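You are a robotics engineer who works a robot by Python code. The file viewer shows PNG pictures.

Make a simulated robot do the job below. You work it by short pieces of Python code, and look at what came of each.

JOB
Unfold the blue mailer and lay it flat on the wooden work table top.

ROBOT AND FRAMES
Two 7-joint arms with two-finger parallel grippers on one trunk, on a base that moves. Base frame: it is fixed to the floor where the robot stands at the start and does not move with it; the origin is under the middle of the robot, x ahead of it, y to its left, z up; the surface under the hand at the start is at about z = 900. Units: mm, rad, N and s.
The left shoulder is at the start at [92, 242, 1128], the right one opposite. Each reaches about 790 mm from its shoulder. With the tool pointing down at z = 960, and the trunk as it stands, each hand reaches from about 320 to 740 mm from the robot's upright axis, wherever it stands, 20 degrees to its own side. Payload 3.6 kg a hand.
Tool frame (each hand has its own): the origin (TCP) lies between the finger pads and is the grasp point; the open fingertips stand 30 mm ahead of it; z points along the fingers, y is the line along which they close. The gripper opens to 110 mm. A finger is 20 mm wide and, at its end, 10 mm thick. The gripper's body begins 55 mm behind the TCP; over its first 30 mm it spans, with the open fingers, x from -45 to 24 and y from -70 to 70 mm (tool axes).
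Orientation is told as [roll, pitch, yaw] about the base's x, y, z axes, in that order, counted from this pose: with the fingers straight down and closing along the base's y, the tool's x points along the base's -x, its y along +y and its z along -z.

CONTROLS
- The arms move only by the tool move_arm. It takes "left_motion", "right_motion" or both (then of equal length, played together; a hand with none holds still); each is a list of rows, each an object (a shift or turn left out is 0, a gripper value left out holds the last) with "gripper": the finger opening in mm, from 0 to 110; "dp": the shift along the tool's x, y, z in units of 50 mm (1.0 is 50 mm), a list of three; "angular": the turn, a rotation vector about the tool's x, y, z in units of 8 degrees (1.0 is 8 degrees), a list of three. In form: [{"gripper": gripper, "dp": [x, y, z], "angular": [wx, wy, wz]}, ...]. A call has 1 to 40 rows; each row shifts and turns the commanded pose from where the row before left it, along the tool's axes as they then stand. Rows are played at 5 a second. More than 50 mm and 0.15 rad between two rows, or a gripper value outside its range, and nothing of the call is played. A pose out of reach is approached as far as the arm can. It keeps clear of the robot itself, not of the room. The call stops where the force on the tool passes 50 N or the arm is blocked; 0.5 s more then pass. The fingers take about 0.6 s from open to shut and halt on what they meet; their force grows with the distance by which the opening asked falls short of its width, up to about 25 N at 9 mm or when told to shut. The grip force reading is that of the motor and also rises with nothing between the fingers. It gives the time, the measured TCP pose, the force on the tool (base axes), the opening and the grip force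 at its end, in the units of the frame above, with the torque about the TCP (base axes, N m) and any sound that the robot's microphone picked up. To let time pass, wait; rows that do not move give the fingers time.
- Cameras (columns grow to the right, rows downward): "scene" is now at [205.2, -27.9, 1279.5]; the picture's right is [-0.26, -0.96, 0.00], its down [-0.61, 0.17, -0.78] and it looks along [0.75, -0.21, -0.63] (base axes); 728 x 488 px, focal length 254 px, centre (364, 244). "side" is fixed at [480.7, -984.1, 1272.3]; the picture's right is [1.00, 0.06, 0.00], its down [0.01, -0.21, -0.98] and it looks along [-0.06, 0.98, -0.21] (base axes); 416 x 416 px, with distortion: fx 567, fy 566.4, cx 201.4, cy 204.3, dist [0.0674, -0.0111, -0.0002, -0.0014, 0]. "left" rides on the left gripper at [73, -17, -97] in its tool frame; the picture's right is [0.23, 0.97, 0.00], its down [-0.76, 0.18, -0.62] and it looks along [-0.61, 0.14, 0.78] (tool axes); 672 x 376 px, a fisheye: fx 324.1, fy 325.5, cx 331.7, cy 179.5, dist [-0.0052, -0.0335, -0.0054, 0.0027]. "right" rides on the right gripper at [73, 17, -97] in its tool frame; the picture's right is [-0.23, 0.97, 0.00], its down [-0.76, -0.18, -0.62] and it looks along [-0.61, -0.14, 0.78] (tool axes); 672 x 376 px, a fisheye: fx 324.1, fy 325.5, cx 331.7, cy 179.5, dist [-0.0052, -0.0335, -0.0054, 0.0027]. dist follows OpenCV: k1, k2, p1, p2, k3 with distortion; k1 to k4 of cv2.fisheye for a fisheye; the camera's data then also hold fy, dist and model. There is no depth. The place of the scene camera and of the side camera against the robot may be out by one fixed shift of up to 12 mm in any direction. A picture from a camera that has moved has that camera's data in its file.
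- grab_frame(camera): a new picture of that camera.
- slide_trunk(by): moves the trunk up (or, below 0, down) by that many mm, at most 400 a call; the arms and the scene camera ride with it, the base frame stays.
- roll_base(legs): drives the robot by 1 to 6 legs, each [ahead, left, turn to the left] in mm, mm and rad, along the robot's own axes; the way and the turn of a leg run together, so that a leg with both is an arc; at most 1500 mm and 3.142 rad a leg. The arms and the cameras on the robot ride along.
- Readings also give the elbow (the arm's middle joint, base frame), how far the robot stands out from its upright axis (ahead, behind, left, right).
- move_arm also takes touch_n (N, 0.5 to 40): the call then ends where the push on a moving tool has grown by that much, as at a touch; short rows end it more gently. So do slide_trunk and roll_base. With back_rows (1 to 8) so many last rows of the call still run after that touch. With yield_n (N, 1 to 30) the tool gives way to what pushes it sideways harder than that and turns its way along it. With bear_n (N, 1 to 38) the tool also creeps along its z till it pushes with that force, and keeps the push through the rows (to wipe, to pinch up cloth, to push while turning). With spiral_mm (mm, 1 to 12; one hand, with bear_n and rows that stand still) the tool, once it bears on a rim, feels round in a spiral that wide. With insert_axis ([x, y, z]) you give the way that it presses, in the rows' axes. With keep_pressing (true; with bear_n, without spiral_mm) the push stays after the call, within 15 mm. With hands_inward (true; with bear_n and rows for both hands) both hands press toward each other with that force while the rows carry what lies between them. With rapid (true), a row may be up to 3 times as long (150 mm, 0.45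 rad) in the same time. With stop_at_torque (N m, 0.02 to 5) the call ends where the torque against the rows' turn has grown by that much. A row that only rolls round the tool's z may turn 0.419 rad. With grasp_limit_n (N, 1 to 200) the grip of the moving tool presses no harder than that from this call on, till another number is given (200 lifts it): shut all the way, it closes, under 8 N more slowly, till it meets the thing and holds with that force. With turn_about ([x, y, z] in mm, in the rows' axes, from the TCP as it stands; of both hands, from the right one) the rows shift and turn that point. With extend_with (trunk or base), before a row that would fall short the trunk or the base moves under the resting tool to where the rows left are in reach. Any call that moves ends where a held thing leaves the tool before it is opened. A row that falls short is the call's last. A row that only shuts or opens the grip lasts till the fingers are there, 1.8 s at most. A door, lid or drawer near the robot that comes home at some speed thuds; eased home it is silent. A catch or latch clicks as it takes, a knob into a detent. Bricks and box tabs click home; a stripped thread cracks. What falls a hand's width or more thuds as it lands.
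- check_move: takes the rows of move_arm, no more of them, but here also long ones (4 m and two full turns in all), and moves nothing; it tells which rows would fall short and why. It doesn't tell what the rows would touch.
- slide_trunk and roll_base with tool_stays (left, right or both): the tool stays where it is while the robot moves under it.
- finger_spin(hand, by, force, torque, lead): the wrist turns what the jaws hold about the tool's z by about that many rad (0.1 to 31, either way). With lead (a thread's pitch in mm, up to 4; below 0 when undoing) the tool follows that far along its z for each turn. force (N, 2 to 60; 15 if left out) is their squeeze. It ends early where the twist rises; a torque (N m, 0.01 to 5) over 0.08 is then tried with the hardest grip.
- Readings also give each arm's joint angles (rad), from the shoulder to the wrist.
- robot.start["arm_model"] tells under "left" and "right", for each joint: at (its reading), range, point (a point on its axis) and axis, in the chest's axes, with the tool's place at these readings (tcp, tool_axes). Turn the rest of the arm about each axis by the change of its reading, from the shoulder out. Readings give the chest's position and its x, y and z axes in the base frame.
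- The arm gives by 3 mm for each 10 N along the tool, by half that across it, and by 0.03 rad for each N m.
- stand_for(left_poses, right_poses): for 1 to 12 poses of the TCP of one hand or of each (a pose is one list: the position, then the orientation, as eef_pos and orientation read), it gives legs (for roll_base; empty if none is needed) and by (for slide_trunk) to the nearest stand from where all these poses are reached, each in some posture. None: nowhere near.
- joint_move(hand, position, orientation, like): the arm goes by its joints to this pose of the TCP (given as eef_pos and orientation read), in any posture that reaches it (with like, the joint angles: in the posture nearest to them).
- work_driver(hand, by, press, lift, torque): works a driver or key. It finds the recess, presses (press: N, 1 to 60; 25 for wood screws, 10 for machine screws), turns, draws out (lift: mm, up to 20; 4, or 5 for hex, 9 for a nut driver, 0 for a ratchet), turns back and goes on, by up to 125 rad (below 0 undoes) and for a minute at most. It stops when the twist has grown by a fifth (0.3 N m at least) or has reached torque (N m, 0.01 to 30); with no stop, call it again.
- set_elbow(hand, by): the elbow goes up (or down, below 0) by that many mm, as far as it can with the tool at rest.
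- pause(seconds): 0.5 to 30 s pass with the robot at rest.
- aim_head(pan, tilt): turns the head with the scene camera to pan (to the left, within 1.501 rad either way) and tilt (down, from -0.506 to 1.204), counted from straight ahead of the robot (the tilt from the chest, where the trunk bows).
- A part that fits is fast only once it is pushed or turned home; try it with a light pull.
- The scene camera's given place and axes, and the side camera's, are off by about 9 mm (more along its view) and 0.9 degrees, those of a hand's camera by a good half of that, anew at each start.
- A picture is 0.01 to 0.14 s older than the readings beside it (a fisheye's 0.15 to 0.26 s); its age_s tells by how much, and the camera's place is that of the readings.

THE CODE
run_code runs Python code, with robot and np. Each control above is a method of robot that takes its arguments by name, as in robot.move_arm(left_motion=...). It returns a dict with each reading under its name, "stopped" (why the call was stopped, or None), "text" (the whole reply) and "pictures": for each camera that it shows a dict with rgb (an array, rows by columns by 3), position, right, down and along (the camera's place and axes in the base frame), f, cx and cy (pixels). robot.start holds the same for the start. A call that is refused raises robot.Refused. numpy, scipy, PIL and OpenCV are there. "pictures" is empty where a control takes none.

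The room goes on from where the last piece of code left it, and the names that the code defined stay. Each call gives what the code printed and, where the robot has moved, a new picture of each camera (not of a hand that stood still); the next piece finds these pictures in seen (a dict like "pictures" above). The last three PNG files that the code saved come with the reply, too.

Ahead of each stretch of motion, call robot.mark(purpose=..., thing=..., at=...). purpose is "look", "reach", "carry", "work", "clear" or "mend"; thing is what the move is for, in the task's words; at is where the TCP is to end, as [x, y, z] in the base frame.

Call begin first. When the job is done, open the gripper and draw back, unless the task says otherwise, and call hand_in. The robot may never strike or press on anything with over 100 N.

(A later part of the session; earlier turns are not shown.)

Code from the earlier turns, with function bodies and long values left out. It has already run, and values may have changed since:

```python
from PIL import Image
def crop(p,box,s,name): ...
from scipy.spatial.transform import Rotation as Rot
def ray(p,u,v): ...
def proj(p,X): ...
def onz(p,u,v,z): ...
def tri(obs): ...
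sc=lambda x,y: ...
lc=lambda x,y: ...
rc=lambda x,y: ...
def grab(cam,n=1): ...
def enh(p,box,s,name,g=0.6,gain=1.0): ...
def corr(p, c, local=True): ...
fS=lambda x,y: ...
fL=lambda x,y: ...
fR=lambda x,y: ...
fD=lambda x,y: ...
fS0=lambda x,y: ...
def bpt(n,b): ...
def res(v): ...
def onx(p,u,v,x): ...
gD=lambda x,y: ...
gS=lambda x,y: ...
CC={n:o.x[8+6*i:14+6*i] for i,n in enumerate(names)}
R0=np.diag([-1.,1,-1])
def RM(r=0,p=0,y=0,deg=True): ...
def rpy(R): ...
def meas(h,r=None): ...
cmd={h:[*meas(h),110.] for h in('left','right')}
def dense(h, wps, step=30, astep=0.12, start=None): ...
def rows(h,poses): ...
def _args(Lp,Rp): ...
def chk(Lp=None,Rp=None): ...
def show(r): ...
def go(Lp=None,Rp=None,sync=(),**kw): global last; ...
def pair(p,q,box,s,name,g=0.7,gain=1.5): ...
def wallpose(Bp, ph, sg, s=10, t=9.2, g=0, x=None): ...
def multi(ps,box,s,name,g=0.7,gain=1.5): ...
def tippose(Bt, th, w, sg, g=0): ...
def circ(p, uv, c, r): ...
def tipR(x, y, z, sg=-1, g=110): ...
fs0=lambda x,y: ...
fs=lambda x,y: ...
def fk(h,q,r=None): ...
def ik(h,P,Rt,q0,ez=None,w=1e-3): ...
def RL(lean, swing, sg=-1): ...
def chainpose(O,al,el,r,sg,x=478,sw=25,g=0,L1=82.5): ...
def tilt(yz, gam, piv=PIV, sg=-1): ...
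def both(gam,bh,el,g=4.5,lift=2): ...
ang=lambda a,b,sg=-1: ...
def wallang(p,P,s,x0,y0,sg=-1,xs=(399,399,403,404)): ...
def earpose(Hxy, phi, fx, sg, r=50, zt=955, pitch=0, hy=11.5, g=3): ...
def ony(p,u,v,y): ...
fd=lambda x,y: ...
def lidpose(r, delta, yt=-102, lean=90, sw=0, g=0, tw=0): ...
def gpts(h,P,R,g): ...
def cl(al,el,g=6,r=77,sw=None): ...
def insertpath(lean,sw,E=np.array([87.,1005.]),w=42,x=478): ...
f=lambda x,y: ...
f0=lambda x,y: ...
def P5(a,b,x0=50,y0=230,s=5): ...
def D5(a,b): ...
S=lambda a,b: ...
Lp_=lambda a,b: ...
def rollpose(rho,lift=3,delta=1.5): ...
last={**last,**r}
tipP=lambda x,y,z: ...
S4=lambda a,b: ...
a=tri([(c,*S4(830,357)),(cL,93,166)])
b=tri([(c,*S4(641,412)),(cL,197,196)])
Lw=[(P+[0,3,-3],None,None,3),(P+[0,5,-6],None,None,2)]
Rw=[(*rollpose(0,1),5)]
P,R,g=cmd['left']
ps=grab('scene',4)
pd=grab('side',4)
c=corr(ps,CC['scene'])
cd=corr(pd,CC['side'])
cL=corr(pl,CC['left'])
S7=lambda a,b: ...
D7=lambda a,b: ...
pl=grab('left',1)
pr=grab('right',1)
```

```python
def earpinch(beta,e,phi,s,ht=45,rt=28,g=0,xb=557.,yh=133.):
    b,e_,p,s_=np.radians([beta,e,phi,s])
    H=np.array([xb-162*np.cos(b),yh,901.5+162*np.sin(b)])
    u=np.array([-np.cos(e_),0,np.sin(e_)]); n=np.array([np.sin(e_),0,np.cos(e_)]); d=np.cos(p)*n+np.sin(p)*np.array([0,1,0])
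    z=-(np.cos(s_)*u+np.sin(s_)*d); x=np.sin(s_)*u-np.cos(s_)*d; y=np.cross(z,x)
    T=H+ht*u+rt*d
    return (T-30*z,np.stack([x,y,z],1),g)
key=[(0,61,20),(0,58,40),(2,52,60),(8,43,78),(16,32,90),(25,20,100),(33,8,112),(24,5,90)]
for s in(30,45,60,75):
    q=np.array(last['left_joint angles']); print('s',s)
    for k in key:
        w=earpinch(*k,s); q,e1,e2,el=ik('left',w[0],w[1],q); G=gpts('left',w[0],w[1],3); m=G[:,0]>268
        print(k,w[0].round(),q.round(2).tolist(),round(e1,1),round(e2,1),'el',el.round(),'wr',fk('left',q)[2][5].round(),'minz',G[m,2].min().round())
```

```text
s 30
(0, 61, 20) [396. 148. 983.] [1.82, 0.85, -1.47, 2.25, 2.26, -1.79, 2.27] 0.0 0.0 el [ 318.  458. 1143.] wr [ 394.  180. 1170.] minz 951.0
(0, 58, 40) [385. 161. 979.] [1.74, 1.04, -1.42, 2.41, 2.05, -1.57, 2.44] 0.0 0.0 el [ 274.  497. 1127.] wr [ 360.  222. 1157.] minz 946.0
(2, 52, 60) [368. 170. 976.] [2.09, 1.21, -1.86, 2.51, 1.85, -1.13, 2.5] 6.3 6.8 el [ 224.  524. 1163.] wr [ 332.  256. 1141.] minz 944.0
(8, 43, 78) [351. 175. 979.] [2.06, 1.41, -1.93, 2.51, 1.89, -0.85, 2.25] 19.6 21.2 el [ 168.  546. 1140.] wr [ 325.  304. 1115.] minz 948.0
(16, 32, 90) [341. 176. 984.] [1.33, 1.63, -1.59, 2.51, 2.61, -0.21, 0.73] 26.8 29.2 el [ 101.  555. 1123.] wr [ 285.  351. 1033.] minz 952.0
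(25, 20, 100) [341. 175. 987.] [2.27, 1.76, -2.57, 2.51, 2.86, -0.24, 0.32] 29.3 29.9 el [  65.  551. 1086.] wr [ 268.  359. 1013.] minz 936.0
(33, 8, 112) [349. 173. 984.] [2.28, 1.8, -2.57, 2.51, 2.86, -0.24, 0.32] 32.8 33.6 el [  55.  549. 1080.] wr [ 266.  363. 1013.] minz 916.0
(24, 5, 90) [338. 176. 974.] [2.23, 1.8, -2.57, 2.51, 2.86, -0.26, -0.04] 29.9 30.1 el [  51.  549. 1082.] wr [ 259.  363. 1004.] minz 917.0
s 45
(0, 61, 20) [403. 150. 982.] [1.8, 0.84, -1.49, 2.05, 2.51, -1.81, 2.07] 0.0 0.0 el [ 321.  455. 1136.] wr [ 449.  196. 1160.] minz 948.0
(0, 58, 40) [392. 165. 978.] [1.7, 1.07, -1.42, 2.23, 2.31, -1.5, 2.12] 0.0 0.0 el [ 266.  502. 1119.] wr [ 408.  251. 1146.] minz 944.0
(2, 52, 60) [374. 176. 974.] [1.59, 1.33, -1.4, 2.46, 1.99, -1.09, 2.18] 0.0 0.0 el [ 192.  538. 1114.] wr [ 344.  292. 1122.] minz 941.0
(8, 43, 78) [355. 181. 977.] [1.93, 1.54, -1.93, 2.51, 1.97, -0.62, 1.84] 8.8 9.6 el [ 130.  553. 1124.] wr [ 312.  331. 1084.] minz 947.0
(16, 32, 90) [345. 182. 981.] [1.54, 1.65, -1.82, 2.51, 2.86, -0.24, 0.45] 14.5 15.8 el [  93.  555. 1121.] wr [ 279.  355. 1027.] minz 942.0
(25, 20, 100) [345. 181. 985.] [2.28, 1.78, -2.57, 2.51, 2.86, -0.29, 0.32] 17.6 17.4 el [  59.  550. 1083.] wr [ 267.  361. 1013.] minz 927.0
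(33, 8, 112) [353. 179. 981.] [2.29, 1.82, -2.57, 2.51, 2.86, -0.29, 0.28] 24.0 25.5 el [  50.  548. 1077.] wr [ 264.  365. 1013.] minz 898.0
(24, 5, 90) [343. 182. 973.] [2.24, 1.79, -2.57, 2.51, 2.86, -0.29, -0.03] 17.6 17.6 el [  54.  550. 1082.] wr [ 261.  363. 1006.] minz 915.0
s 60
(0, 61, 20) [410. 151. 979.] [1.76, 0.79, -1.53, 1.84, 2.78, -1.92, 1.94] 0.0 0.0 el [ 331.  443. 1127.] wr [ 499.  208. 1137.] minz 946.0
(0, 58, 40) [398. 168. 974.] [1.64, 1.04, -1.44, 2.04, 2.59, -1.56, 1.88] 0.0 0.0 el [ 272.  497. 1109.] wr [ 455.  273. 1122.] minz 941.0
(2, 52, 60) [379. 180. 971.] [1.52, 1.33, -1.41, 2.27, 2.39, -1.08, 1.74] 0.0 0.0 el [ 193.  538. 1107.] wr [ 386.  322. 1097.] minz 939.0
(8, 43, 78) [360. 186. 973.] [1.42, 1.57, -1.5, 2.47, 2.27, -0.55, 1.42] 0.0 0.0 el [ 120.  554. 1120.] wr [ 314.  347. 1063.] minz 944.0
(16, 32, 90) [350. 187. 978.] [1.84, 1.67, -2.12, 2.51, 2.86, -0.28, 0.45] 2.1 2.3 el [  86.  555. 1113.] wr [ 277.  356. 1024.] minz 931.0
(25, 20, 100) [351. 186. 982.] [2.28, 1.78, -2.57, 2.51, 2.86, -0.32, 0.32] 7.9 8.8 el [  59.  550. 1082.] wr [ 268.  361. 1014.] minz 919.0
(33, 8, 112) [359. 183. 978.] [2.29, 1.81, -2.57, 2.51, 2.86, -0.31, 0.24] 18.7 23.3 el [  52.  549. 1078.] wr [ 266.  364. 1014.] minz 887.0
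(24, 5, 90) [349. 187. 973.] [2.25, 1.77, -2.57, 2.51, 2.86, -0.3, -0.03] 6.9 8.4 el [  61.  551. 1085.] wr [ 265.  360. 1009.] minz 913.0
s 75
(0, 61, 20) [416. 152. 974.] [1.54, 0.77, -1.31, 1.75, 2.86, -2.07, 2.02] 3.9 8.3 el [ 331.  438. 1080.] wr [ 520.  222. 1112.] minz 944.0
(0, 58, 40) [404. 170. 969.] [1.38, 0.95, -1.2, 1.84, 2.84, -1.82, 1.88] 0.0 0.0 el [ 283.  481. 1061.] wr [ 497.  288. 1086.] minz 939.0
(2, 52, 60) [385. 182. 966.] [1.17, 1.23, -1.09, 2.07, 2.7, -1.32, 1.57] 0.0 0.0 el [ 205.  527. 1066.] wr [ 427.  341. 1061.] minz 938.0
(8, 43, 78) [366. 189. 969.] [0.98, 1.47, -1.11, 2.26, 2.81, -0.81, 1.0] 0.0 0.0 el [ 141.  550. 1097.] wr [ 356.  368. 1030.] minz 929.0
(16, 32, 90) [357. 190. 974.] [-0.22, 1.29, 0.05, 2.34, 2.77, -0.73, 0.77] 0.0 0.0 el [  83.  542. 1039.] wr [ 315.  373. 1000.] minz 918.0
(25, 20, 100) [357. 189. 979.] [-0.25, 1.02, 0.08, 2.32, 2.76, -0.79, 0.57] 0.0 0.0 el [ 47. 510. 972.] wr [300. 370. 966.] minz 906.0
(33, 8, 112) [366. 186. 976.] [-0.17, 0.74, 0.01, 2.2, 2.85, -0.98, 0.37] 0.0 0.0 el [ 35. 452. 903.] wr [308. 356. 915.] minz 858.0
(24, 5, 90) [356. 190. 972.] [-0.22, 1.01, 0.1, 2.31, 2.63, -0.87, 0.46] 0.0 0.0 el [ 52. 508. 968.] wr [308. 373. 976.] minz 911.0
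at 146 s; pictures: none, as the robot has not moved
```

```python
def pose6(w):
    return [float(v) for v in w[0]]+[float(v) for v in Rot.from_matrix(w[1]@R0.T).as_euler('xyz')]
print(pose6(cmd['left']),last['left_eef_pos'],last['left_orientation'])
key=[(0,61,20),(0,62,45),(4,62,70),(10,62,95),(12,60,114),(18,40,92),(26,22,90),(33,8,90),(24,5,90)]
for s in(15,30,45,60):
    try:
        r=robot.stand_for(left_poses=[pose6(earpinch(*k,s)) for k in key]); print(s,r['text'])
    except Exception as e: print(s,e)
def fk_at(dx=0,dz=0):
    r=dict(last); r['chest position']=list(np.array(last['chest position'])+[dx,0,dz]); return r
keep=last
for dx,dz in((-180,0),(0,180),(-120,0)):
  for s in(30,45):
    last=keep; last=fk_at(dx,dz); q=np.array(keep['left_joint angles']); print('dx,dz',dx,dz,'s',s)
    for k in key:
        w=earpinch(*k,s); q,e1,e2,el=ik('left',w[0],w[1],q); G=gpts('left',w[0],w[1],3); m=G[:,0]>268
        print(' ',k,w[0].round(),q.round(2).tolist(),round(e1,1),round(e2,1),'el',el.round(),'wr',fk('left',q)[2][5].round(),'minz',G[m,2].min().round())
last=keep
```

```text
[484.7905546699921, 291.1473967522989, 1006.6666426185363, -0.2479639908181526, -0.16929765277103082, 0.04263151180831584] [484.2, 288.9, 1006.4] [-0.248, -0.169, 0.051]
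15 legs: []
by: 200.0
30 legs: []
by: 200.0
45 legs: []
by: 100.0
60 legs: []
by: 100.0
dx,dz -180 0 s 30
  (0, 61, 20) [396. 148. 983.] [1.77, 0.56, -1.44, 1.45, 2.27, -1.9, 1.81] 0.0 0.0 el [ 191.  383. 1132.] wr [ 394.  180. 1170.] minz 951.0
  (0, 62, 45) [389. 163. 978.] [1.7, 0.73, -1.38, 1.6, 2.18, -1.64, 2.05] 0.0 0.0 el [ 163.  428. 1116.] wr [ 371.  231. 1155.] minz 945.0
  (4, 62, 70) [375. 173. 982.] [1.63, 0.9, -1.34, 1.81, 2.0, -1.36, 2.37] 0.0 0.0 el [ 126.  468. 1105.] wr [ 326.  263. 1143.] minz 949.0
  (10, 62, 95) [361. 176. 991.] [1.56, 1.02, -1.31, 2.03, 1.7, -1.14, 2.86] 0.0 0.0 el [  95.  494. 1097.] wr [ 276.  271. 1132.] minz 958.0
  (12, 60, 114) [348. 172. 988.] [0.75, -0.4, 0.32, 2.22, 1.43, -2.85, 3.0] 0.3 0.4 el [ 87. 128. 895.] wr [ 231.  259. 1110.] minz 957.0
  (18, 40, 92) [348. 176. 996.] [0.69, -0.34, 0.32, 2.25, 1.38, -2.57, 2.34] 0.0 0.0 el [ 77. 148. 880.] wr [ 219.  271. 1099.] minz 967.0
  (26, 22, 90) [346. 176. 999.] [0.54, -0.39, 0.35, 2.33, 1.17, -2.08, 1.75] 0.0 0.0 el [ 35. 131. 863.] wr [ 193.  271. 1061.] minz 957.0
  (33, 8, 90) [ 351.  176. 1000.] [0.43, -0.4, 0.35, 2.31, 1.17, -1.7, 1.35] 0.0 0.0 el [  3. 129. 851.] wr [ 188.  271. 1023.] minz 945.0
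  (24, 5, 90) [338. 176. 974.] [0.3, -0.4, 0.36, 2.3, 1.22, -1.55, 1.17] 0.0 0.0 el [-31. 129. 842.] wr [174. 271. 988.] minz 917.0
dx,dz -180 0 s 45
  (0, 61, 20) [403. 150. 982.] [1.78, 0.44, -1.46, 1.11, 2.59, -2.11, 1.71] 0.0 0.0 el [ 205.  350. 1133.] wr [ 449.  196. 1160.] minz 948.0
  (0, 62, 45) [395. 168. 976.] [1.67, 0.68, -1.37, 1.35, 2.49, -1.75, 1.85] 0.0 0.0 el [ 171.  415. 1109.] wr [ 415.  263. 1139.] minz 942.0
  (4, 62, 70) [379. 179. 979.] [1.56, 0.91, -1.3, 1.65, 2.31, -1.31, 2.03] 0.0 0.0 el [ 121.  472. 1091.] wr [ 357.  305. 1119.] minz 946.0
  (10, 62, 95) [363. 182. 986.] [1.47, 1.1, -1.29, 1.95, 1.97, -0.85, 2.37] 0.0 0.0 el [  72.  507. 1086.] wr [ 289.  316. 1099.] minz 956.0
  (12, 60, 114) [348. 178. 983.] [1.18, 1.16, -1.08, 2.17, 1.31, -0.67, 3.0] 0.0 0.0 el [  42.  517. 1056.] wr [ 234.  301. 1071.] minz 955.0
  (18, 40, 92) [351. 182. 993.] [1.18, 1.17, -1.06, 2.11, 1.56, -0.61, 2.23] 0.0 0.0 el [  39.  519. 1060.] wr [ 245.  316. 1075.] minz 959.0
  (26, 22, 90) [350. 182. 997.] [0.99, 1.19, -0.96, 2.17, 1.17, -0.37, 2.15] 0.0 0.0 el [  22.  522. 1043.] wr [ 225.  317. 1048.] minz 950.0
  (33, 8, 90) [356. 182. 999.] [0.77, 1.12, -0.79, 2.14, 0.9, -0.2, 2.04] 0.0 0.0 el [  11.  514. 1010.] wr [ 223.  317. 1018.] minz 943.0
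  (24, 5, 90) [343. 182. 973.] [0.6, 1.09, -0.7, 2.14, 0.78, -0.12, 1.98] 0.0 0.0 el [ -6. 510. 988.] wr [209. 317. 985.] minz 915.0
dx,dz 0 180 s 30
  (0, 61, 20) [396. 148. 983.] [1.24, 0.82, -1.45, 2.14, 1.65, -1.63, 2.1] 0.0 0.0 el [ 294.  451. 1194.] wr [ 394.  180. 1170.] minz 951.0
  (0, 62, 45) [389. 163. 978.] [1.09, 1.0, -1.36, 2.22, 1.47, -1.32, 2.26] 0.0 0.0 el [ 245.  489. 1192.] wr [ 371.  231. 1155.] minz 945.0
  (4, 62, 70) [375. 173. 982.] [0.9, 1.15, -1.28, 2.34, 1.17, -1.03, 2.58] 0.0 0.0 el [ 196.  515. 1197.] wr [ 326.  263. 1143.] minz 949.0
  (10, 62, 95) [361. 176. 991.] [0.35, 1.16, -0.84, 2.46, 0.8, -0.96, 3.0] 0.0 0.0 el [ 132.  519. 1168.] wr [ 276.  271. 1132.] minz 958.0
  (12, 60, 114) [348. 172. 988.] [-0.22, 0.81, -0.35, 2.51, 0.6, -1.01, 3.0] 0.0 0.0 el [  25.  461. 1094.] wr [ 232.  259. 1111.] minz 957.0
  (18, 40, 92) [348. 176. 996.] [-0.25, 0.96, -0.42, 2.49, 0.3, -0.73, 2.67] 0.0 0.0 el [  32.  490. 1127.] wr [ 219.  271. 1099.] minz 967.0
  (26, 22, 90) [346. 176. 999.] [-0.45, 0.77, -0.3, 2.41, -0.11, -0.35, 2.45] 0.0 0.0 el [ -27.  453. 1109.] wr [ 193.  271. 1061.] minz 957.0
  (33, 8, 90) [ 351.  176. 1000.] [-0.51, 0.57, -0.22, 2.28, -0.33, 0.01, 2.23] 0.0 0.0 el [ -60.  405. 1088.] wr [ 188.  271. 1022.] minz 945.0
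  (24, 5, 90) [338. 176. 974.] [-0.54, 0.47, -0.2, 2.17, -0.41, 0.21, 2.1] 0.0 0.0 el [ -77.  379. 1082.] wr [174. 271. 988.] minz 917.0
dx,dz 0 180 s 45
  (0, 61, 20) [403. 150. 982.] [1.31, 0.79, -1.48, 1.93, 1.99, -1.6, 1.85] 0.0 0.0 el [ 306.  444. 1204.] wr [ 449.  196. 1160.] minz 948.0
  (0, 62, 45) [395. 168. 976.] [1.14, 1.01, -1.39, 2.03, 1.87, -1.22, 1.86] 0.0 0.0 el [ 248.  491. 1200.] wr [ 415.  263. 1139.] minz 942.0
  (4, 62, 70) [379. 179. 979.] [0.96, 1.21, -1.34, 2.17, 1.65, -0.74, 1.97] 0.0 0.0 el [ 190.  523. 1213.] wr [ 357.  305. 1119.] minz 946.0
  (10, 62, 95) [363. 182. 986.] [0.48, 1.3, -1.04, 2.31, 1.0, -0.37, 2.53] 0.0 0.0 el [ 135.  535. 1208.] wr [ 289.  316. 1099.] minz 956.0
  (12, 60, 114) [348. 178. 983.] [-0.28, 1.0, -0.37, 2.36, 0.62, -0.39, 2.75] 0.0 0.0 el [  34.  499. 1139.] wr [ 234.  301. 1071.] minz 955.0
  (18, 40, 92) [351. 182. 993.] [-0.12, 1.19, -0.54, 2.34, 0.46, -0.2, 2.45] 0.0 0.0 el [  74.  526. 1177.] wr [ 245.  316. 1075.] minz 959.0
  (26, 22, 90) [350. 182. 997.] [-0.32, 1.03, -0.38, 2.29, 0.21, 0.0, 2.19] 0.0 0.0 el [  30.  504. 1149.] wr [ 225.  317. 1048.] minz 950.0
  (33, 8, 90) [356. 182. 999.] [-0.35, 0.91, -0.35, 2.19, 0.04, 0.24, 1.99] 0.0 0.0 el [  10.  482. 1124.] wr [ 223.  317. 1018.] minz 943.0
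  (24, 5, 90) [343. 182. 973.] [-0.37, 0.84, -0.37, 2.09, -0.04, 0.38, 1.89] 0.0 0.0 el [  -2.  468. 1112.] wr [209. 317. 985.] minz 915.0
dx,dz -120 0 s 30
  (0, 61, 20) [396. 148. 983.] [1.78, 0.68, -1.46, 1.75, 2.27, -1.86, 1.97] 0.0 0.0 el [ 231.  417. 1135.] wr [ 394.  180. 1170.] minz 951.0
  (0, 62, 45) [389. 163. 978.] [1.71, 0.86, -1.4, 1.88, 2.15, -1.6, 2.19] 0.0 0.0 el [ 197.  459. 1119.] wr [ 371.  231. 1155.] minz 945.0
  (4, 62, 70) [375. 173. 982.] [1.64, 1.03, -1.36, 2.07, 1.95, -1.33, 2.51] 0.0 0.0 el [ 156.  494. 1109.] wr [ 326.  263. 1143.] minz 949.0
  (10, 62, 95) [361. 176. 991.] [1.64, 1.15, -1.41, 2.27, 1.63, -1.09, 3.0] 0.0 0.0 el [ 123.  516. 1114.] wr [ 276.  271. 1132.] minz 958.0
  (12, 60, 114) [348. 172. 988.] [0.55, -0.4, 0.25, 2.48, 1.47, -2.81, 3.0] 3.7 5.9 el [ 98. 127. 866.] wr [ 219.  253. 1096.] minz 957.0
  (18, 40, 92) [348. 176. 996.] [0.57, -0.3, 0.27, 2.48, 1.7, -2.84, 2.68] 0.0 0.0 el [106. 158. 858.] wr [ 219.  271. 1099.] minz 967.0
  (26, 22, 90) [346. 176. 999.] [0.43, -0.4, 0.37, 2.51, 1.38, -2.25, 1.88] 3.3 2.4 el [ 64. 130. 851.] wr [ 200.  278. 1059.] minz 957.0
  (33, 8, 90) [ 351.  176. 1000.] [0.26, -0.4, 0.33, 2.51, 1.25, -1.75, 1.41] 0.0 0.0 el [ 14. 129. 840.] wr [ 188.  271. 1022.] minz 945.0
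  (24, 5, 90) [338. 176. 974.] [0.11, -0.39, 0.33, 2.49, 1.3, -1.56, 1.21] 0.0 0.0 el [-28. 131. 836.] wr [174. 271. 988.] minz 917.0
dx,dz -120 0 s 45
  (0, 61, 20) [403. 150. 982.] [1.79, 0.61, -1.49, 1.49, 2.57, -1.98, 1.84] 0.0 0.0 el [ 243.  398. 1135.] wr [ 449.  196. 1160.] minz 948.0
  (0, 62, 45) [395. 168. 976.] [1.68, 0.84, -1.4, 1.68, 2.45, -1.63, 1.94] 0.0 0.0 el [ 201.  455. 1112.] wr [ 415.  263. 1139.] minz 942.0
  (4, 62, 70) [379. 179. 979.] [1.57, 1.07, -1.35, 1.93, 2.25, -1.2, 2.11] 0.0 0.0 el [ 145.  501. 1100.] wr [ 357.  306. 1119.] minz 946.0
  (10, 62, 95) [363. 182. 986.] [1.48, 1.25, -1.35, 2.19, 1.85, -0.77, 2.49] 0.0 0.0 el [  93.  529. 1099.] wr [ 289.  316. 1099.] minz 956.0
  (12, 60, 114) [348. 178. 983.] [0.5, 0.99, -0.32, 2.39, 1.36, -1.06, 3.0] 0.0 0.0 el [ 50. 498. 966.] wr [ 234.  301. 1071.] minz 955.0
  (18, 40, 92) [351. 182. 993.] [0.51, 1.02, -0.29, 2.34, 1.52, -0.99, 2.34] 0.0 0.0 el [ 49. 504. 975.] wr [ 245.  316. 1075.] minz 959.0
  (26, 22, 90) [350. 182. 997.] [0.31, 0.95, -0.18, 2.38, 1.32, -0.78, 2.02] 0.0 0.0 el [ 19. 493. 947.] wr [ 225.  317. 1048.] minz 950.0
  (33, 8, 90) [356. 182. 999.] [0.21, 0.9, -0.17, 2.36, 1.23, -0.54, 1.69] 0.0 0.0 el [  2. 483. 931.] wr [ 223.  317. 1018.] minz 943.0
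  (24, 5, 90) [343. 182. 973.] [0.1, 0.91, -0.19, 2.34, 1.21, -0.37, 1.51] 0.0 0.0 el [-20. 486. 932.] wr [209. 317. 985.] minz 915.0
at 146 s; pictures: scene, side
```

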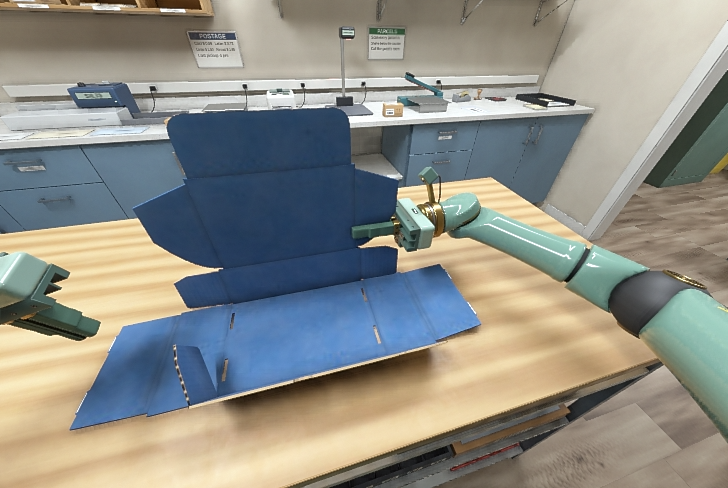

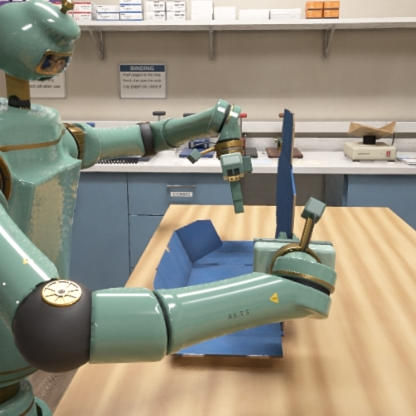

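```python
def boxd(Q,lo,hi):
    d=np.maximum(np.maximum(np.array(lo)-Q,Q-np.array(hi)),0); return np.linalg.norm(d,axis=1)
def gdist(X,P,R,g,parts='all'):
    Q=(X-P)@R; o={}
    o['f+']=np.minimum(boxd(Q,(-10,g/2,5),(10,g/2+10,30)),boxd(Q,(-11,g/2,-55),(11,g/2+15,5))).min()
    o['f-']=np.minimum(boxd(Q,(-10,-g/2-10,5),(10,-g/2,30)),boxd(Q,(-11,-g/2-15,-55),(11,-g/2,5))).min()
    o['body']=np.minimum(boxd(Q,(-24,-70,-115),(24,70,-55)),boxd(Q,(-45,-32,-112),(-24,32,-63))).min()
    return o
def lidpts(d):
    a=np.radians(d); f=lambda r,y:(560+r*np.sin(a),y,901.5+r*np.cos(a))
    lid=[f(r,y) for r in range(84,240,3) for y in range(-181,-60,3) if y>=-117-np.interp(r,[84,92,115,155,215,240],[0,15,40,62,64,0])]
    ear=[f(r,y) for r in range(0,82,3) for y in range(-196,-115,3) if r<=np.interp(-y,[120,170,196],[81,81,70])]
    return np.array(lid),np.array(ear)
def handpose(x,y,z,dh,lean,g):
    R=Rot.from_rotvec([np.radians(lean-90),0,0]).as_matrix()@lidpose(124,dh)[1]
    return (np.array([x,y,z],float),R,g)
W=[(*lidpose(124.5,d,yt=-99),1) for d in(7,14,21,28,35,41,46)]
W+=[(*handpose(653,-131,982,52,89,22),1),(*handpose(656,-134,979,58,87,48),1),(*handpose(659,-136,976,64,85,74),1),(*handpose(661,-137,974,70,83,96),1),(*handpose(662,-138,973,75,81,110),1),(*handpose(662,-138,972,78,80,110),1)]
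W+=[(*handpose(660,-160,972,78,80,110),1),(*handpose(652,-195,973,78,79,110),1),(*handpose(640,-228,985,76,76,110),1)]
pa=dense('right',W); q=np.array(last['right_joint angles']); d=1.5
for P,R,g in pa:
    if g>5:
        while d<90 and gdist(lidpts(d+.5)[0],P,R,g)['f+']>1.5: d+=.5
    else: d=np.degrees(np.arctan2(P[0]-560,P[2]-901.5))
    L,E=lidpts(d); q,e1,e2,el=ik('right',P,R,q); G=gpts('right',P,R,g)
    print(P.round(),g,'delta',round(d,1),'lid',{k:round(v) for k,v in gdist(L,P,R,g).items()},'ear',{k:round(v) for k,v in gdist(E,P,R,g).items()},'minz',G[:,2].min().round(1),'q',q.round(2).tolist(),round(e1,1),el.round(),fk('right',q)[2][5].round())
print(robot.check_move(**_args(None,pa))['text'])
```

```text
[ 575. -129. 1025.] 0.0 delta 7.0 lid {'f+': 0, 'f-': 0, 'body': 9} ear {'f+': 32, 'f-': 32, 'body': 8} minz 976.5 q [1.31, 0.77, -1.15, 1.37, -0.68, 1.23, -1.77] 0.0 [ 313. -440. 1030.] [ 575. -319. 1025.]
[ 590. -129. 1022.] 0.0 delta 14.0 lid {'f+': 0, 'f-': 0, 'body': 9} ear {'f+': 32, 'f-': 32, 'body': 8} minz 970.9 q [1.34, 0.73, -1.18, 1.28, -0.68, 1.27, -1.69] 0.0 [ 323. -430. 1034.] [ 590. -319. 1022.]
[ 605. -129. 1018.] 0.0 delta 21.0 lid {'f+': 0, 'f-': 0, 'body': 9} ear {'f+': 33, 'f-': 33, 'body': 8} minz 964.3 q [1.37, 0.69, -1.21, 1.18, -0.68, 1.33, -1.61] 0.0 [ 333. -418. 1036.] [ 605. -319. 1018.]
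[ 618. -129. 1011.] 0.0 delta 28.0 lid {'f+': 0, 'f-': 0, 'body': 9} ear {'f+': 33, 'f-': 33, 'body': 8} minz 956.7 q [1.39, 0.64, -1.24, 1.07, -0.68, 1.39, -1.54] 0.0 [ 343. -404. 1038.] [ 619. -319. 1011.]
[ 631. -129. 1003.] 0.0 delta 35.0 lid {'f+': 0, 'f-': 0, 'body': 9} ear {'f+': 32, 'f-': 32, 'body': 8} minz 948.3 q [1.41, 0.58, -1.27, 0.95, -0.68, 1.46, -1.48] 0.0 [ 353. -389. 1040.] [ 631. -319. 1003.]
[ 642. -129.  995.] 0.0 delta 41.0 lid {'f+': 0, 'f-': 0, 'body': 9} ear {'f+': 32, 'f-': 32, 'body': 8} minz 938.0 q [1.43, 0.53, -1.3, 0.84, -0.69, 1.52, -1.44] 0.0 [ 361. -374. 1040.] [ 642. -319.  995.]
[ 650. -129.  988.] 0.0 delta 46.0 lid {'f+': 0, 'f-': 0, 'body': 9} ear {'f+': 32, 'f-': 32, 'body': 8} minz 928.2 q [1.44, 0.48, -1.32, 0.73, -0.7, 1.59, -1.4] 0.0 [ 368. -359. 1041.] [ 650. -319.  988.]
[ 653. -131.  982.] 22.0 delta 53.0 lid {'f+': 2, 'f-': 19, 'body': 11} ear {'f+': 31, 'f-': 36, 'body': 8} minz 920.9 q [1.45, 0.45, -1.35, 0.68, -0.7, 1.62, -1.33] 0.0 [ 371. -353. 1043.] [ 653. -321.  985.]
[ 656. -134.  979.] 48.0 delta 60.5 lid {'f+': 2, 'f-': 42, 'body': 14} ear {'f+': 31, 'f-': 52, 'body': 11} minz 918.4 q [1.47, 0.44, -1.39, 0.64, -0.71, 1.64, -1.23] 0.0 [ 374. -350. 1047.] [ 656. -324.  989.]
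[ 659. -136.  976.] 74.0 delta 68.0 lid {'f+': 2, 'f-': 66, 'body': 17} ear {'f+': 31, 'f-': 71, 'body': 13} minz 916.6 q [1.49, 0.43, -1.42, 0.61, -0.73, 1.66, -1.13] 0.0 [ 376. -346. 1051.] [ 659. -325.  993.]
[ 661. -137.  974.] 96.0 delta 74.0 lid {'f+': 2, 'f-': 85, 'body': 21} ear {'f+': 29, 'f-': 89, 'body': 19} minz 910.9 q [1.51, 0.43, -1.45, 0.59, -0.73, 1.66, -1.02] 0.0 [ 378. -344. 1055.] [ 661. -326.  997.]
[ 662. -138.  973.] 110.0 delta 78.0 lid {'f+': 2, 'f-': 98, 'body': 25} ear {'f+': 26, 'f-': 101, 'body': 26} minz 902.6 q [1.53, 0.43, -1.47, 0.6, -0.74, 1.65, -0.92] 0.0 [ 379. -345. 1060.] [ 662. -326. 1003.]
[ 662. -138.  972.] 110.0 delta 78.5 lid {'f+': 3, 'f-': 98, 'body': 28} ear {'f+': 23, 'f-': 102, 'body': 24} minz 901.4 q [1.53, 0.43, -1.49, 0.61, -0.74, 1.64, -0.86] 0.0 [ 379. -346. 1061.] [ 662. -325. 1005.]
[ 660. -160.  972.] 110.0 delta 80.5 lid {'f+': 2, 'f-': 102, 'body': 49} ear {'f+': 21, 'f-': 103, 'body': 36} minz 901.4 q [1.54, 0.46, -1.5, 0.58, -0.76, 1.7, -0.9] 0.0 [ 376. -353. 1063.] [ 660. -347. 1005.]
[ 652. -195.  973.] 110.0 delta 90.0 lid {'f+': 19, 'f-': 121, 'body': 89} ear {'f+': 17, 'f-': 117, 'body': 69} minz 902.6 q [1.55, 0.53, -1.51, 0.6, -0.78, 1.76, -0.93] 0.0 [ 368. -374. 1066.] [ 652. -381. 1009.]
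[ 640. -228.  985.] 110.0 delta 90.0 lid {'f+': 57, 'f-': 139, 'body': 129} ear {'f+': 28, 'f-': 126, 'body': 106} minz 914.0 q [1.58, 0.64, -1.53, 0.71, -0.82, 1.76, -0.93] 0.0 [ 355. -403. 1079.] [ 640. -412. 1031.]
every row is in reach
at 146 s; pictures: scene, side
```

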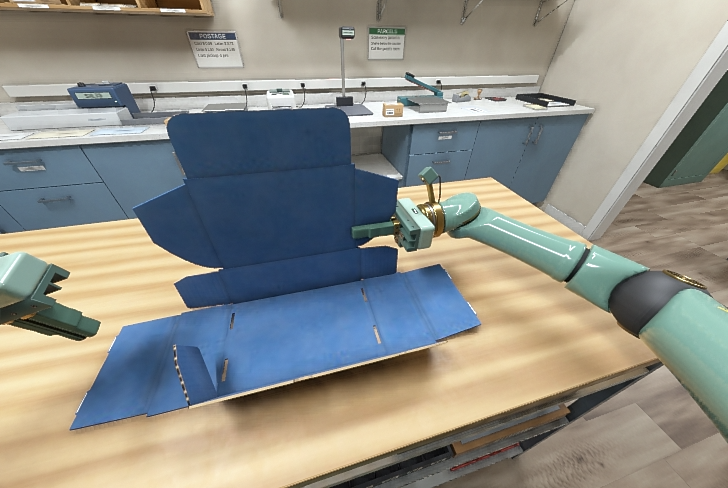

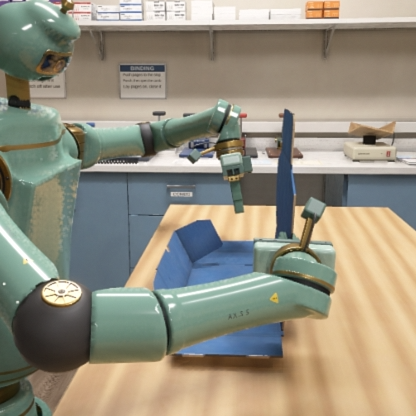

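```python
W=[(*lidpose(124,d,yt=-99),1) for d in(5,11,18,25,32,38,43,46)]
robot.mark(purpose='work',thing='lid of the blue mailer',at=[float(v) for v in W[-1][0]])
r=go(None,dense('right',W)); print(last['right_elbow'])
ps=grab('scene',4); pd=grab('side',4)
enh(ps,(50,130,510,440),2.6,'s.png',g=0.7)
enh(pd,(130,130,416,380),4,'d.png',g=0.7)
```

```text
t 148.1 stopped: None
left [484.6, 291.1, 1005.7] [-14.2  -9.6   2.9] F [0.0, 0.1, -0.1] T [-0.01, 0.0, 0.0] w 3.5 gf 0.1 q [1.646, 1.175, -1.225, 1.993, 2.225, -1.817, 1.415]
right [648.8, -130.2, 987.3] [-90.8  43.9 179.7] F [0.3, -0.7, 1.4] T [0.05, 0.06, 0.01] w 2.4 gf 24.8 q [1.428, 0.48, -1.306, 0.742, -0.707, 1.595, -1.4]
  | right joints allow a turn about the tool's z of: [4.887, -1.571]
[366.0, -360.5, 1038.5]
at 148 s; pictures: scene, right, side, s.png, d.png
```

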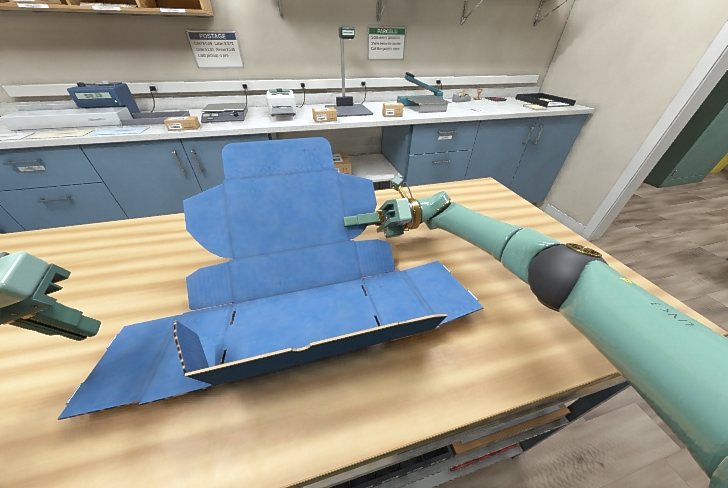

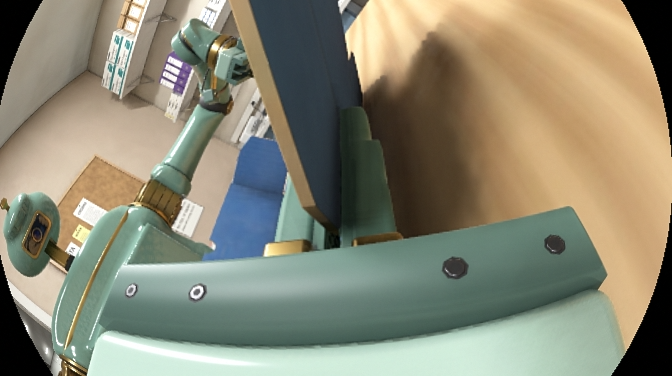

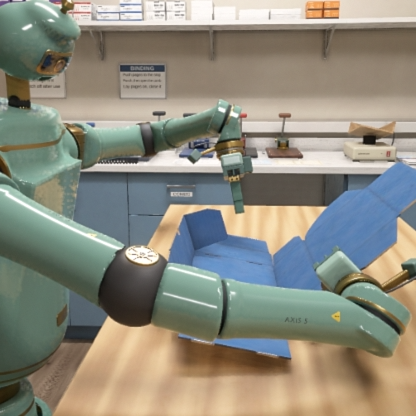

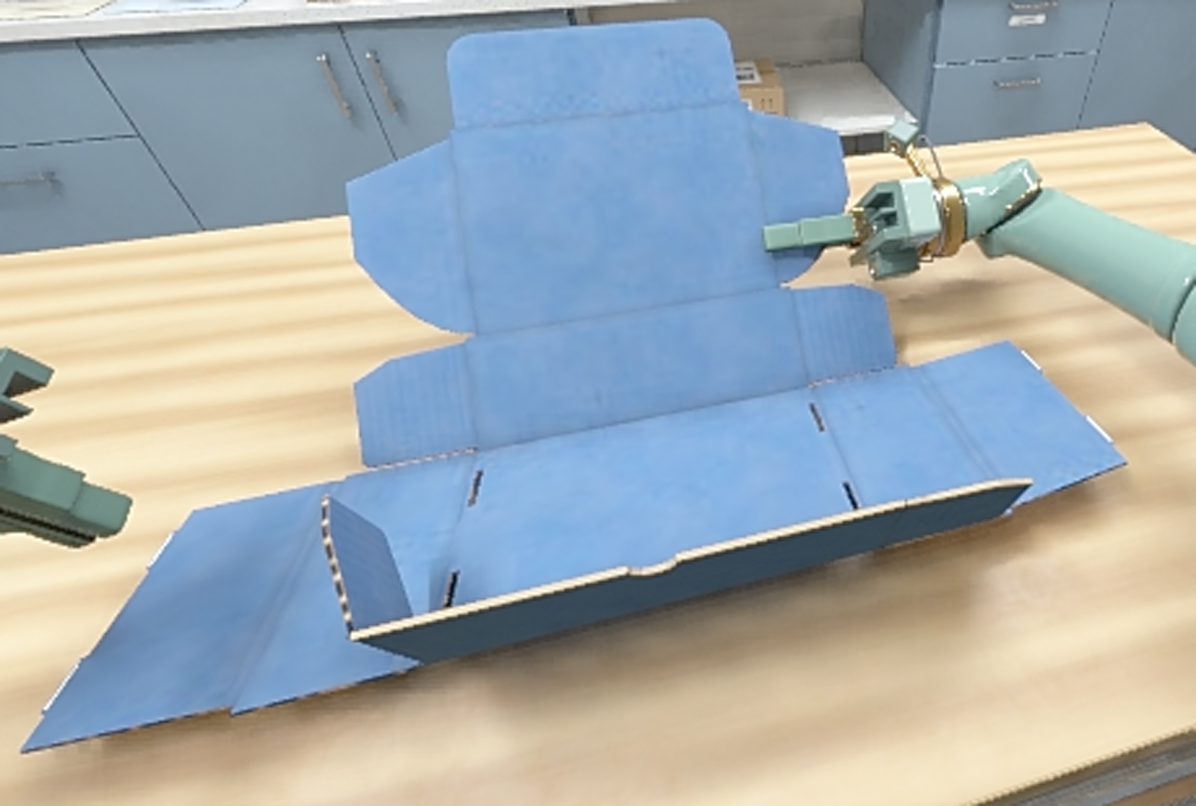

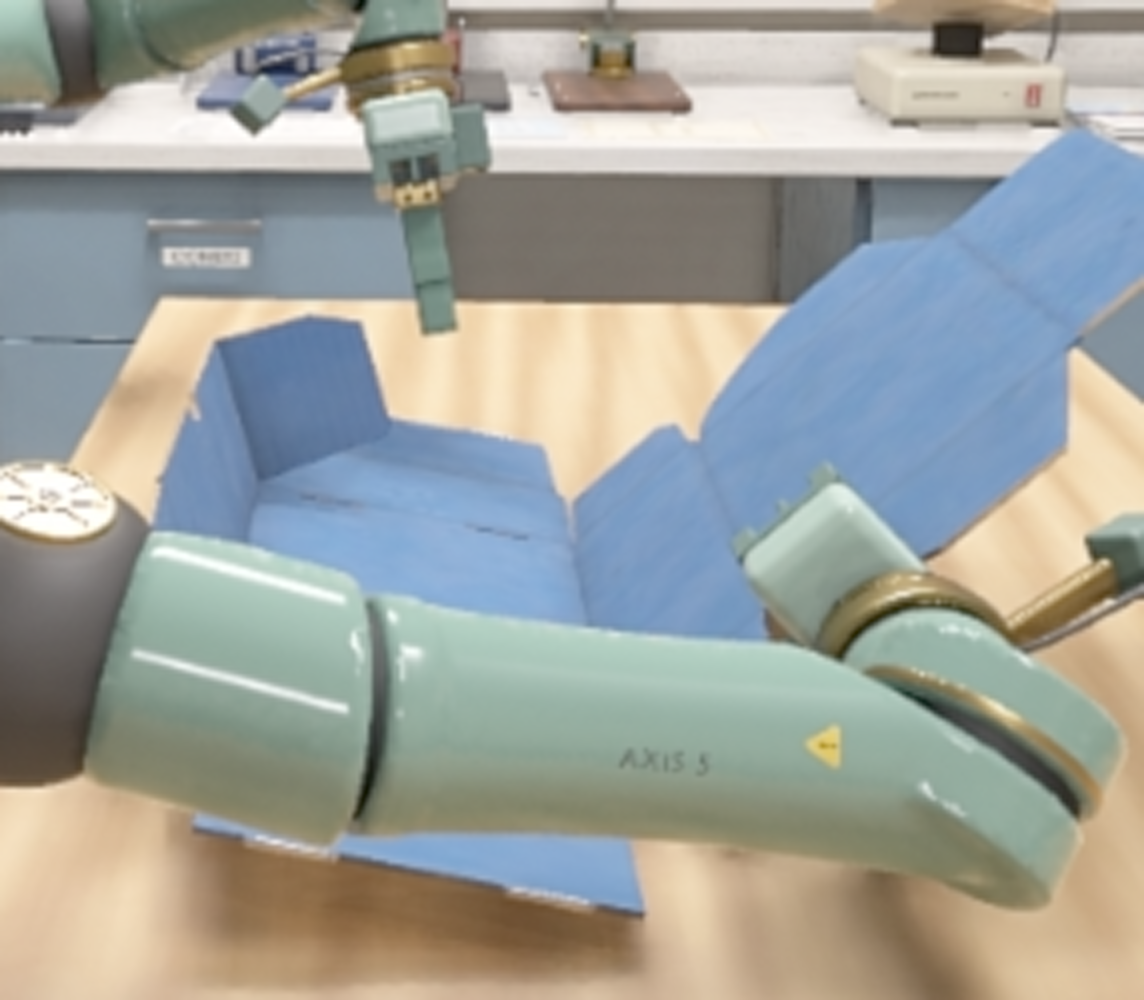

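```python
ps=grab('scene',8); pd=grab('side',8)
enh(ps,(150,250,270,400),8,'s.png',g=0.7)
enh(pd,(160,195,310,290),8,'d.png',g=0.7)
enh(ps,(330,220,500,360),7,'s2.png',g=0.7)
```

```text
at 148 s; pictures: s.png, d.png, s2.png
```

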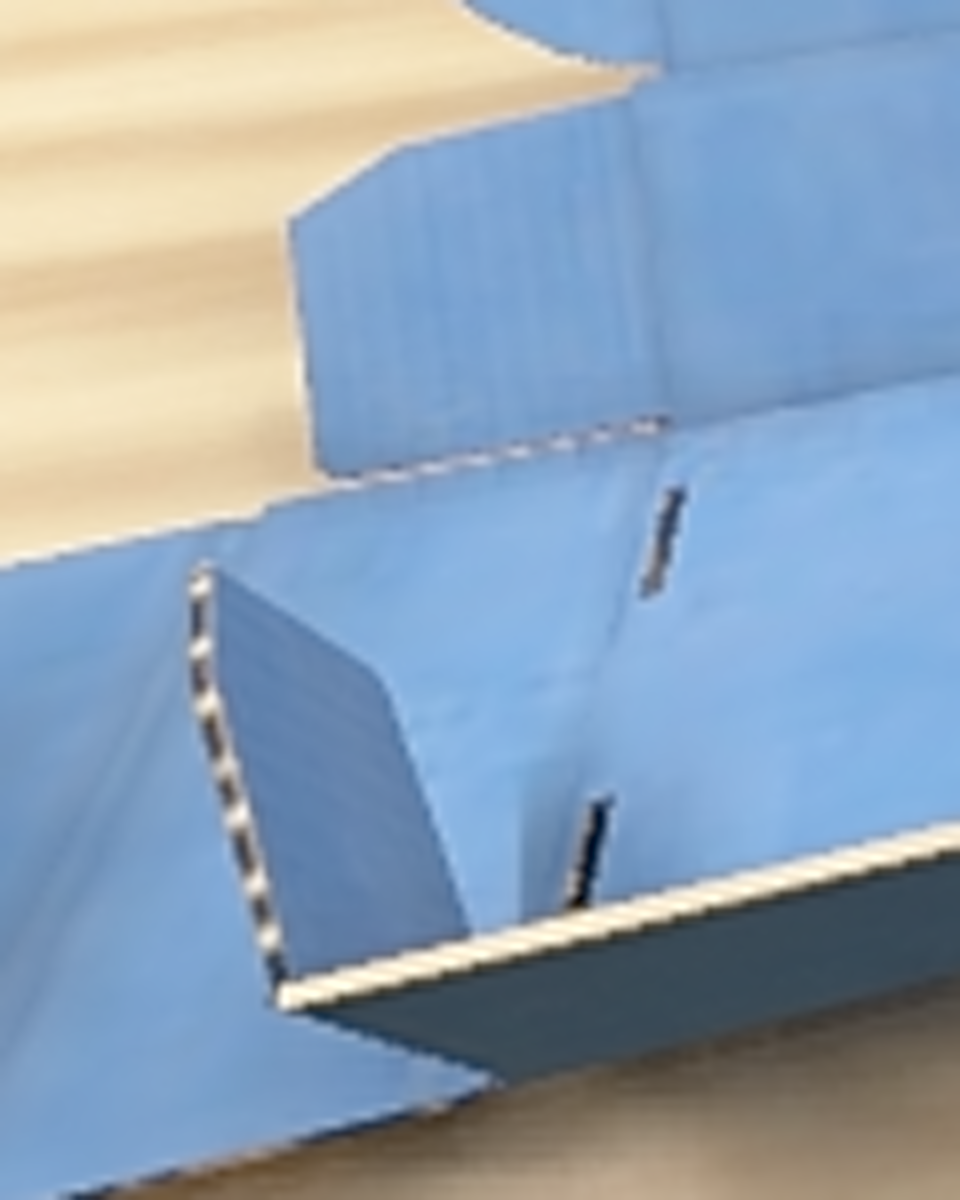

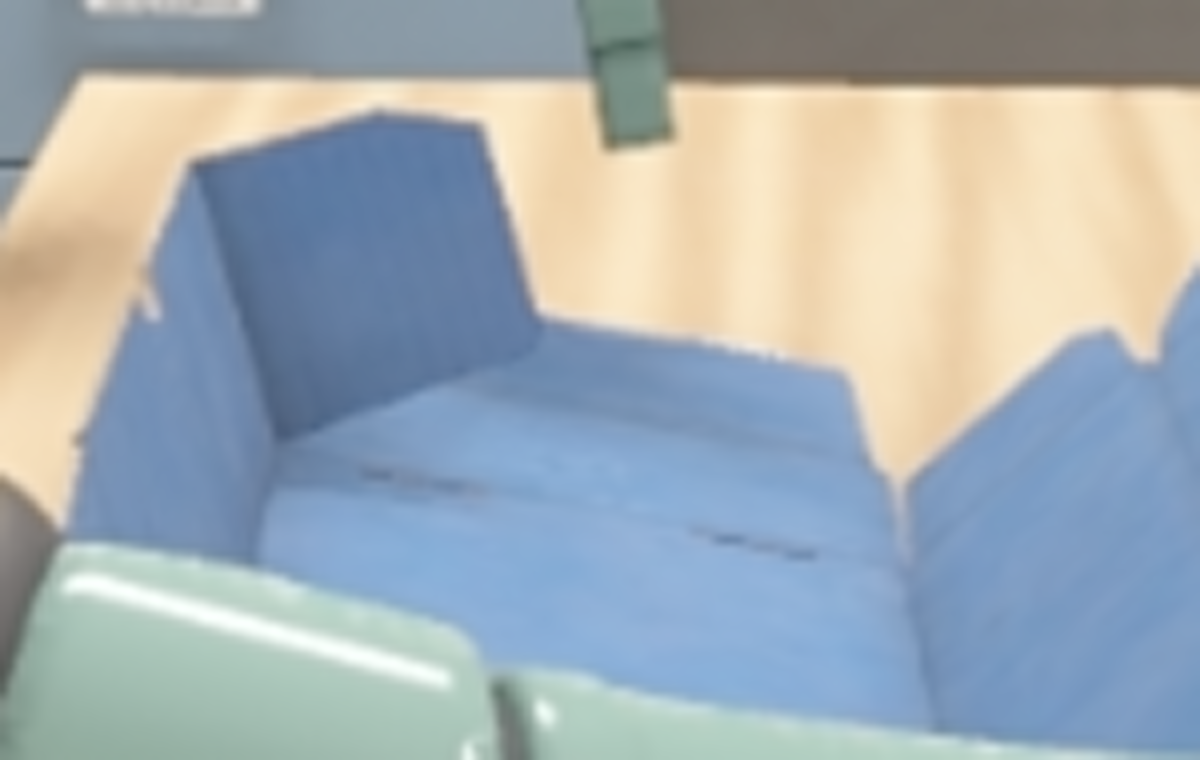

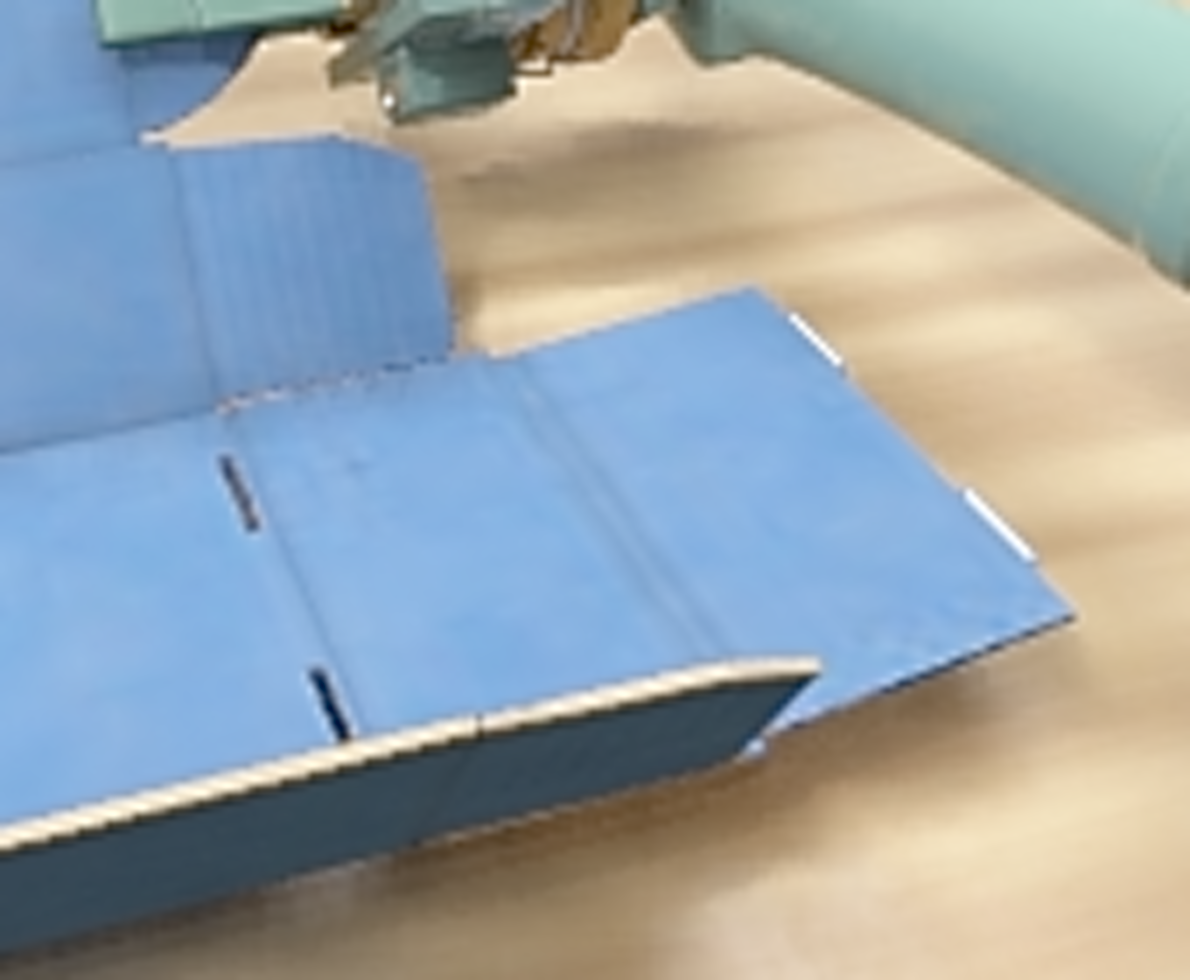

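```python
c=corr(ps,CC['scene']); cd=corr(pd,CC['side'])
S8=lambda a,b:P5(a,b,150,250,8); D8=lambda a,b:P5(a,b,160,195,8)
ht_=tri([(c,*S8(283,997)),(cd,*D8(192,163))]); hb_=tri([(c,*S8(503,1083)),(cd,*D8(277,442))])
tt_=tri([(c,*S8(203,567)),(cd,*D8(482,124))]); ch_=tri([(c,*S8(205,690)),(cd,*D8(380,110))]); tb_=tri([(c,*S8(378,672)),(cd,*D8(542,335))])
B_=tri([(c,*S8(665,427)),(cd,*D8(905,565))]); C_=tri([(c,*S8(660,72)),(cd,*D8(1160,368))])
for n,v in zip('hinge top,hinge bot,tip top,chamfer,tip bot,B,C'.split(','),(ht_,hb_,tt_,ch_,tb_,B_,C_)): print(n,v)
print('left edge back',tri([(c,122.5,326.5),(cd,*D8(845,372))]))
print('B right',onz(c,*P5(222,408,330,220,7),903))
```

```text
hinge top (array([ 376.7,  129.1, 1006.6]), [0.1, 0.1])
hinge bot (array([397. , 130.3, 932.7]), [0.8, 0.8])
tip top (array([ 449.4,  155.4, 1011.8]), [0.4, 0.4])
chamfer (array([ 423. ,  146.6, 1016.5]), [0.5, 0.5])
tip bot (array([465.2, 154.2, 956.2]), [0.5, 0.5])
B (array([558.6, 132. , 902.9]), [0.7, 0.7])
C (array([620.2, 123.5, 958.7]), [1.0, 1.0])
left edge back (array([551.9, 305.9, 904.7]), [1.0, 1.0])
B right [ 559.3 -117.2  903. ]
at 148 s; pictures: none, as the robot has not moved
```

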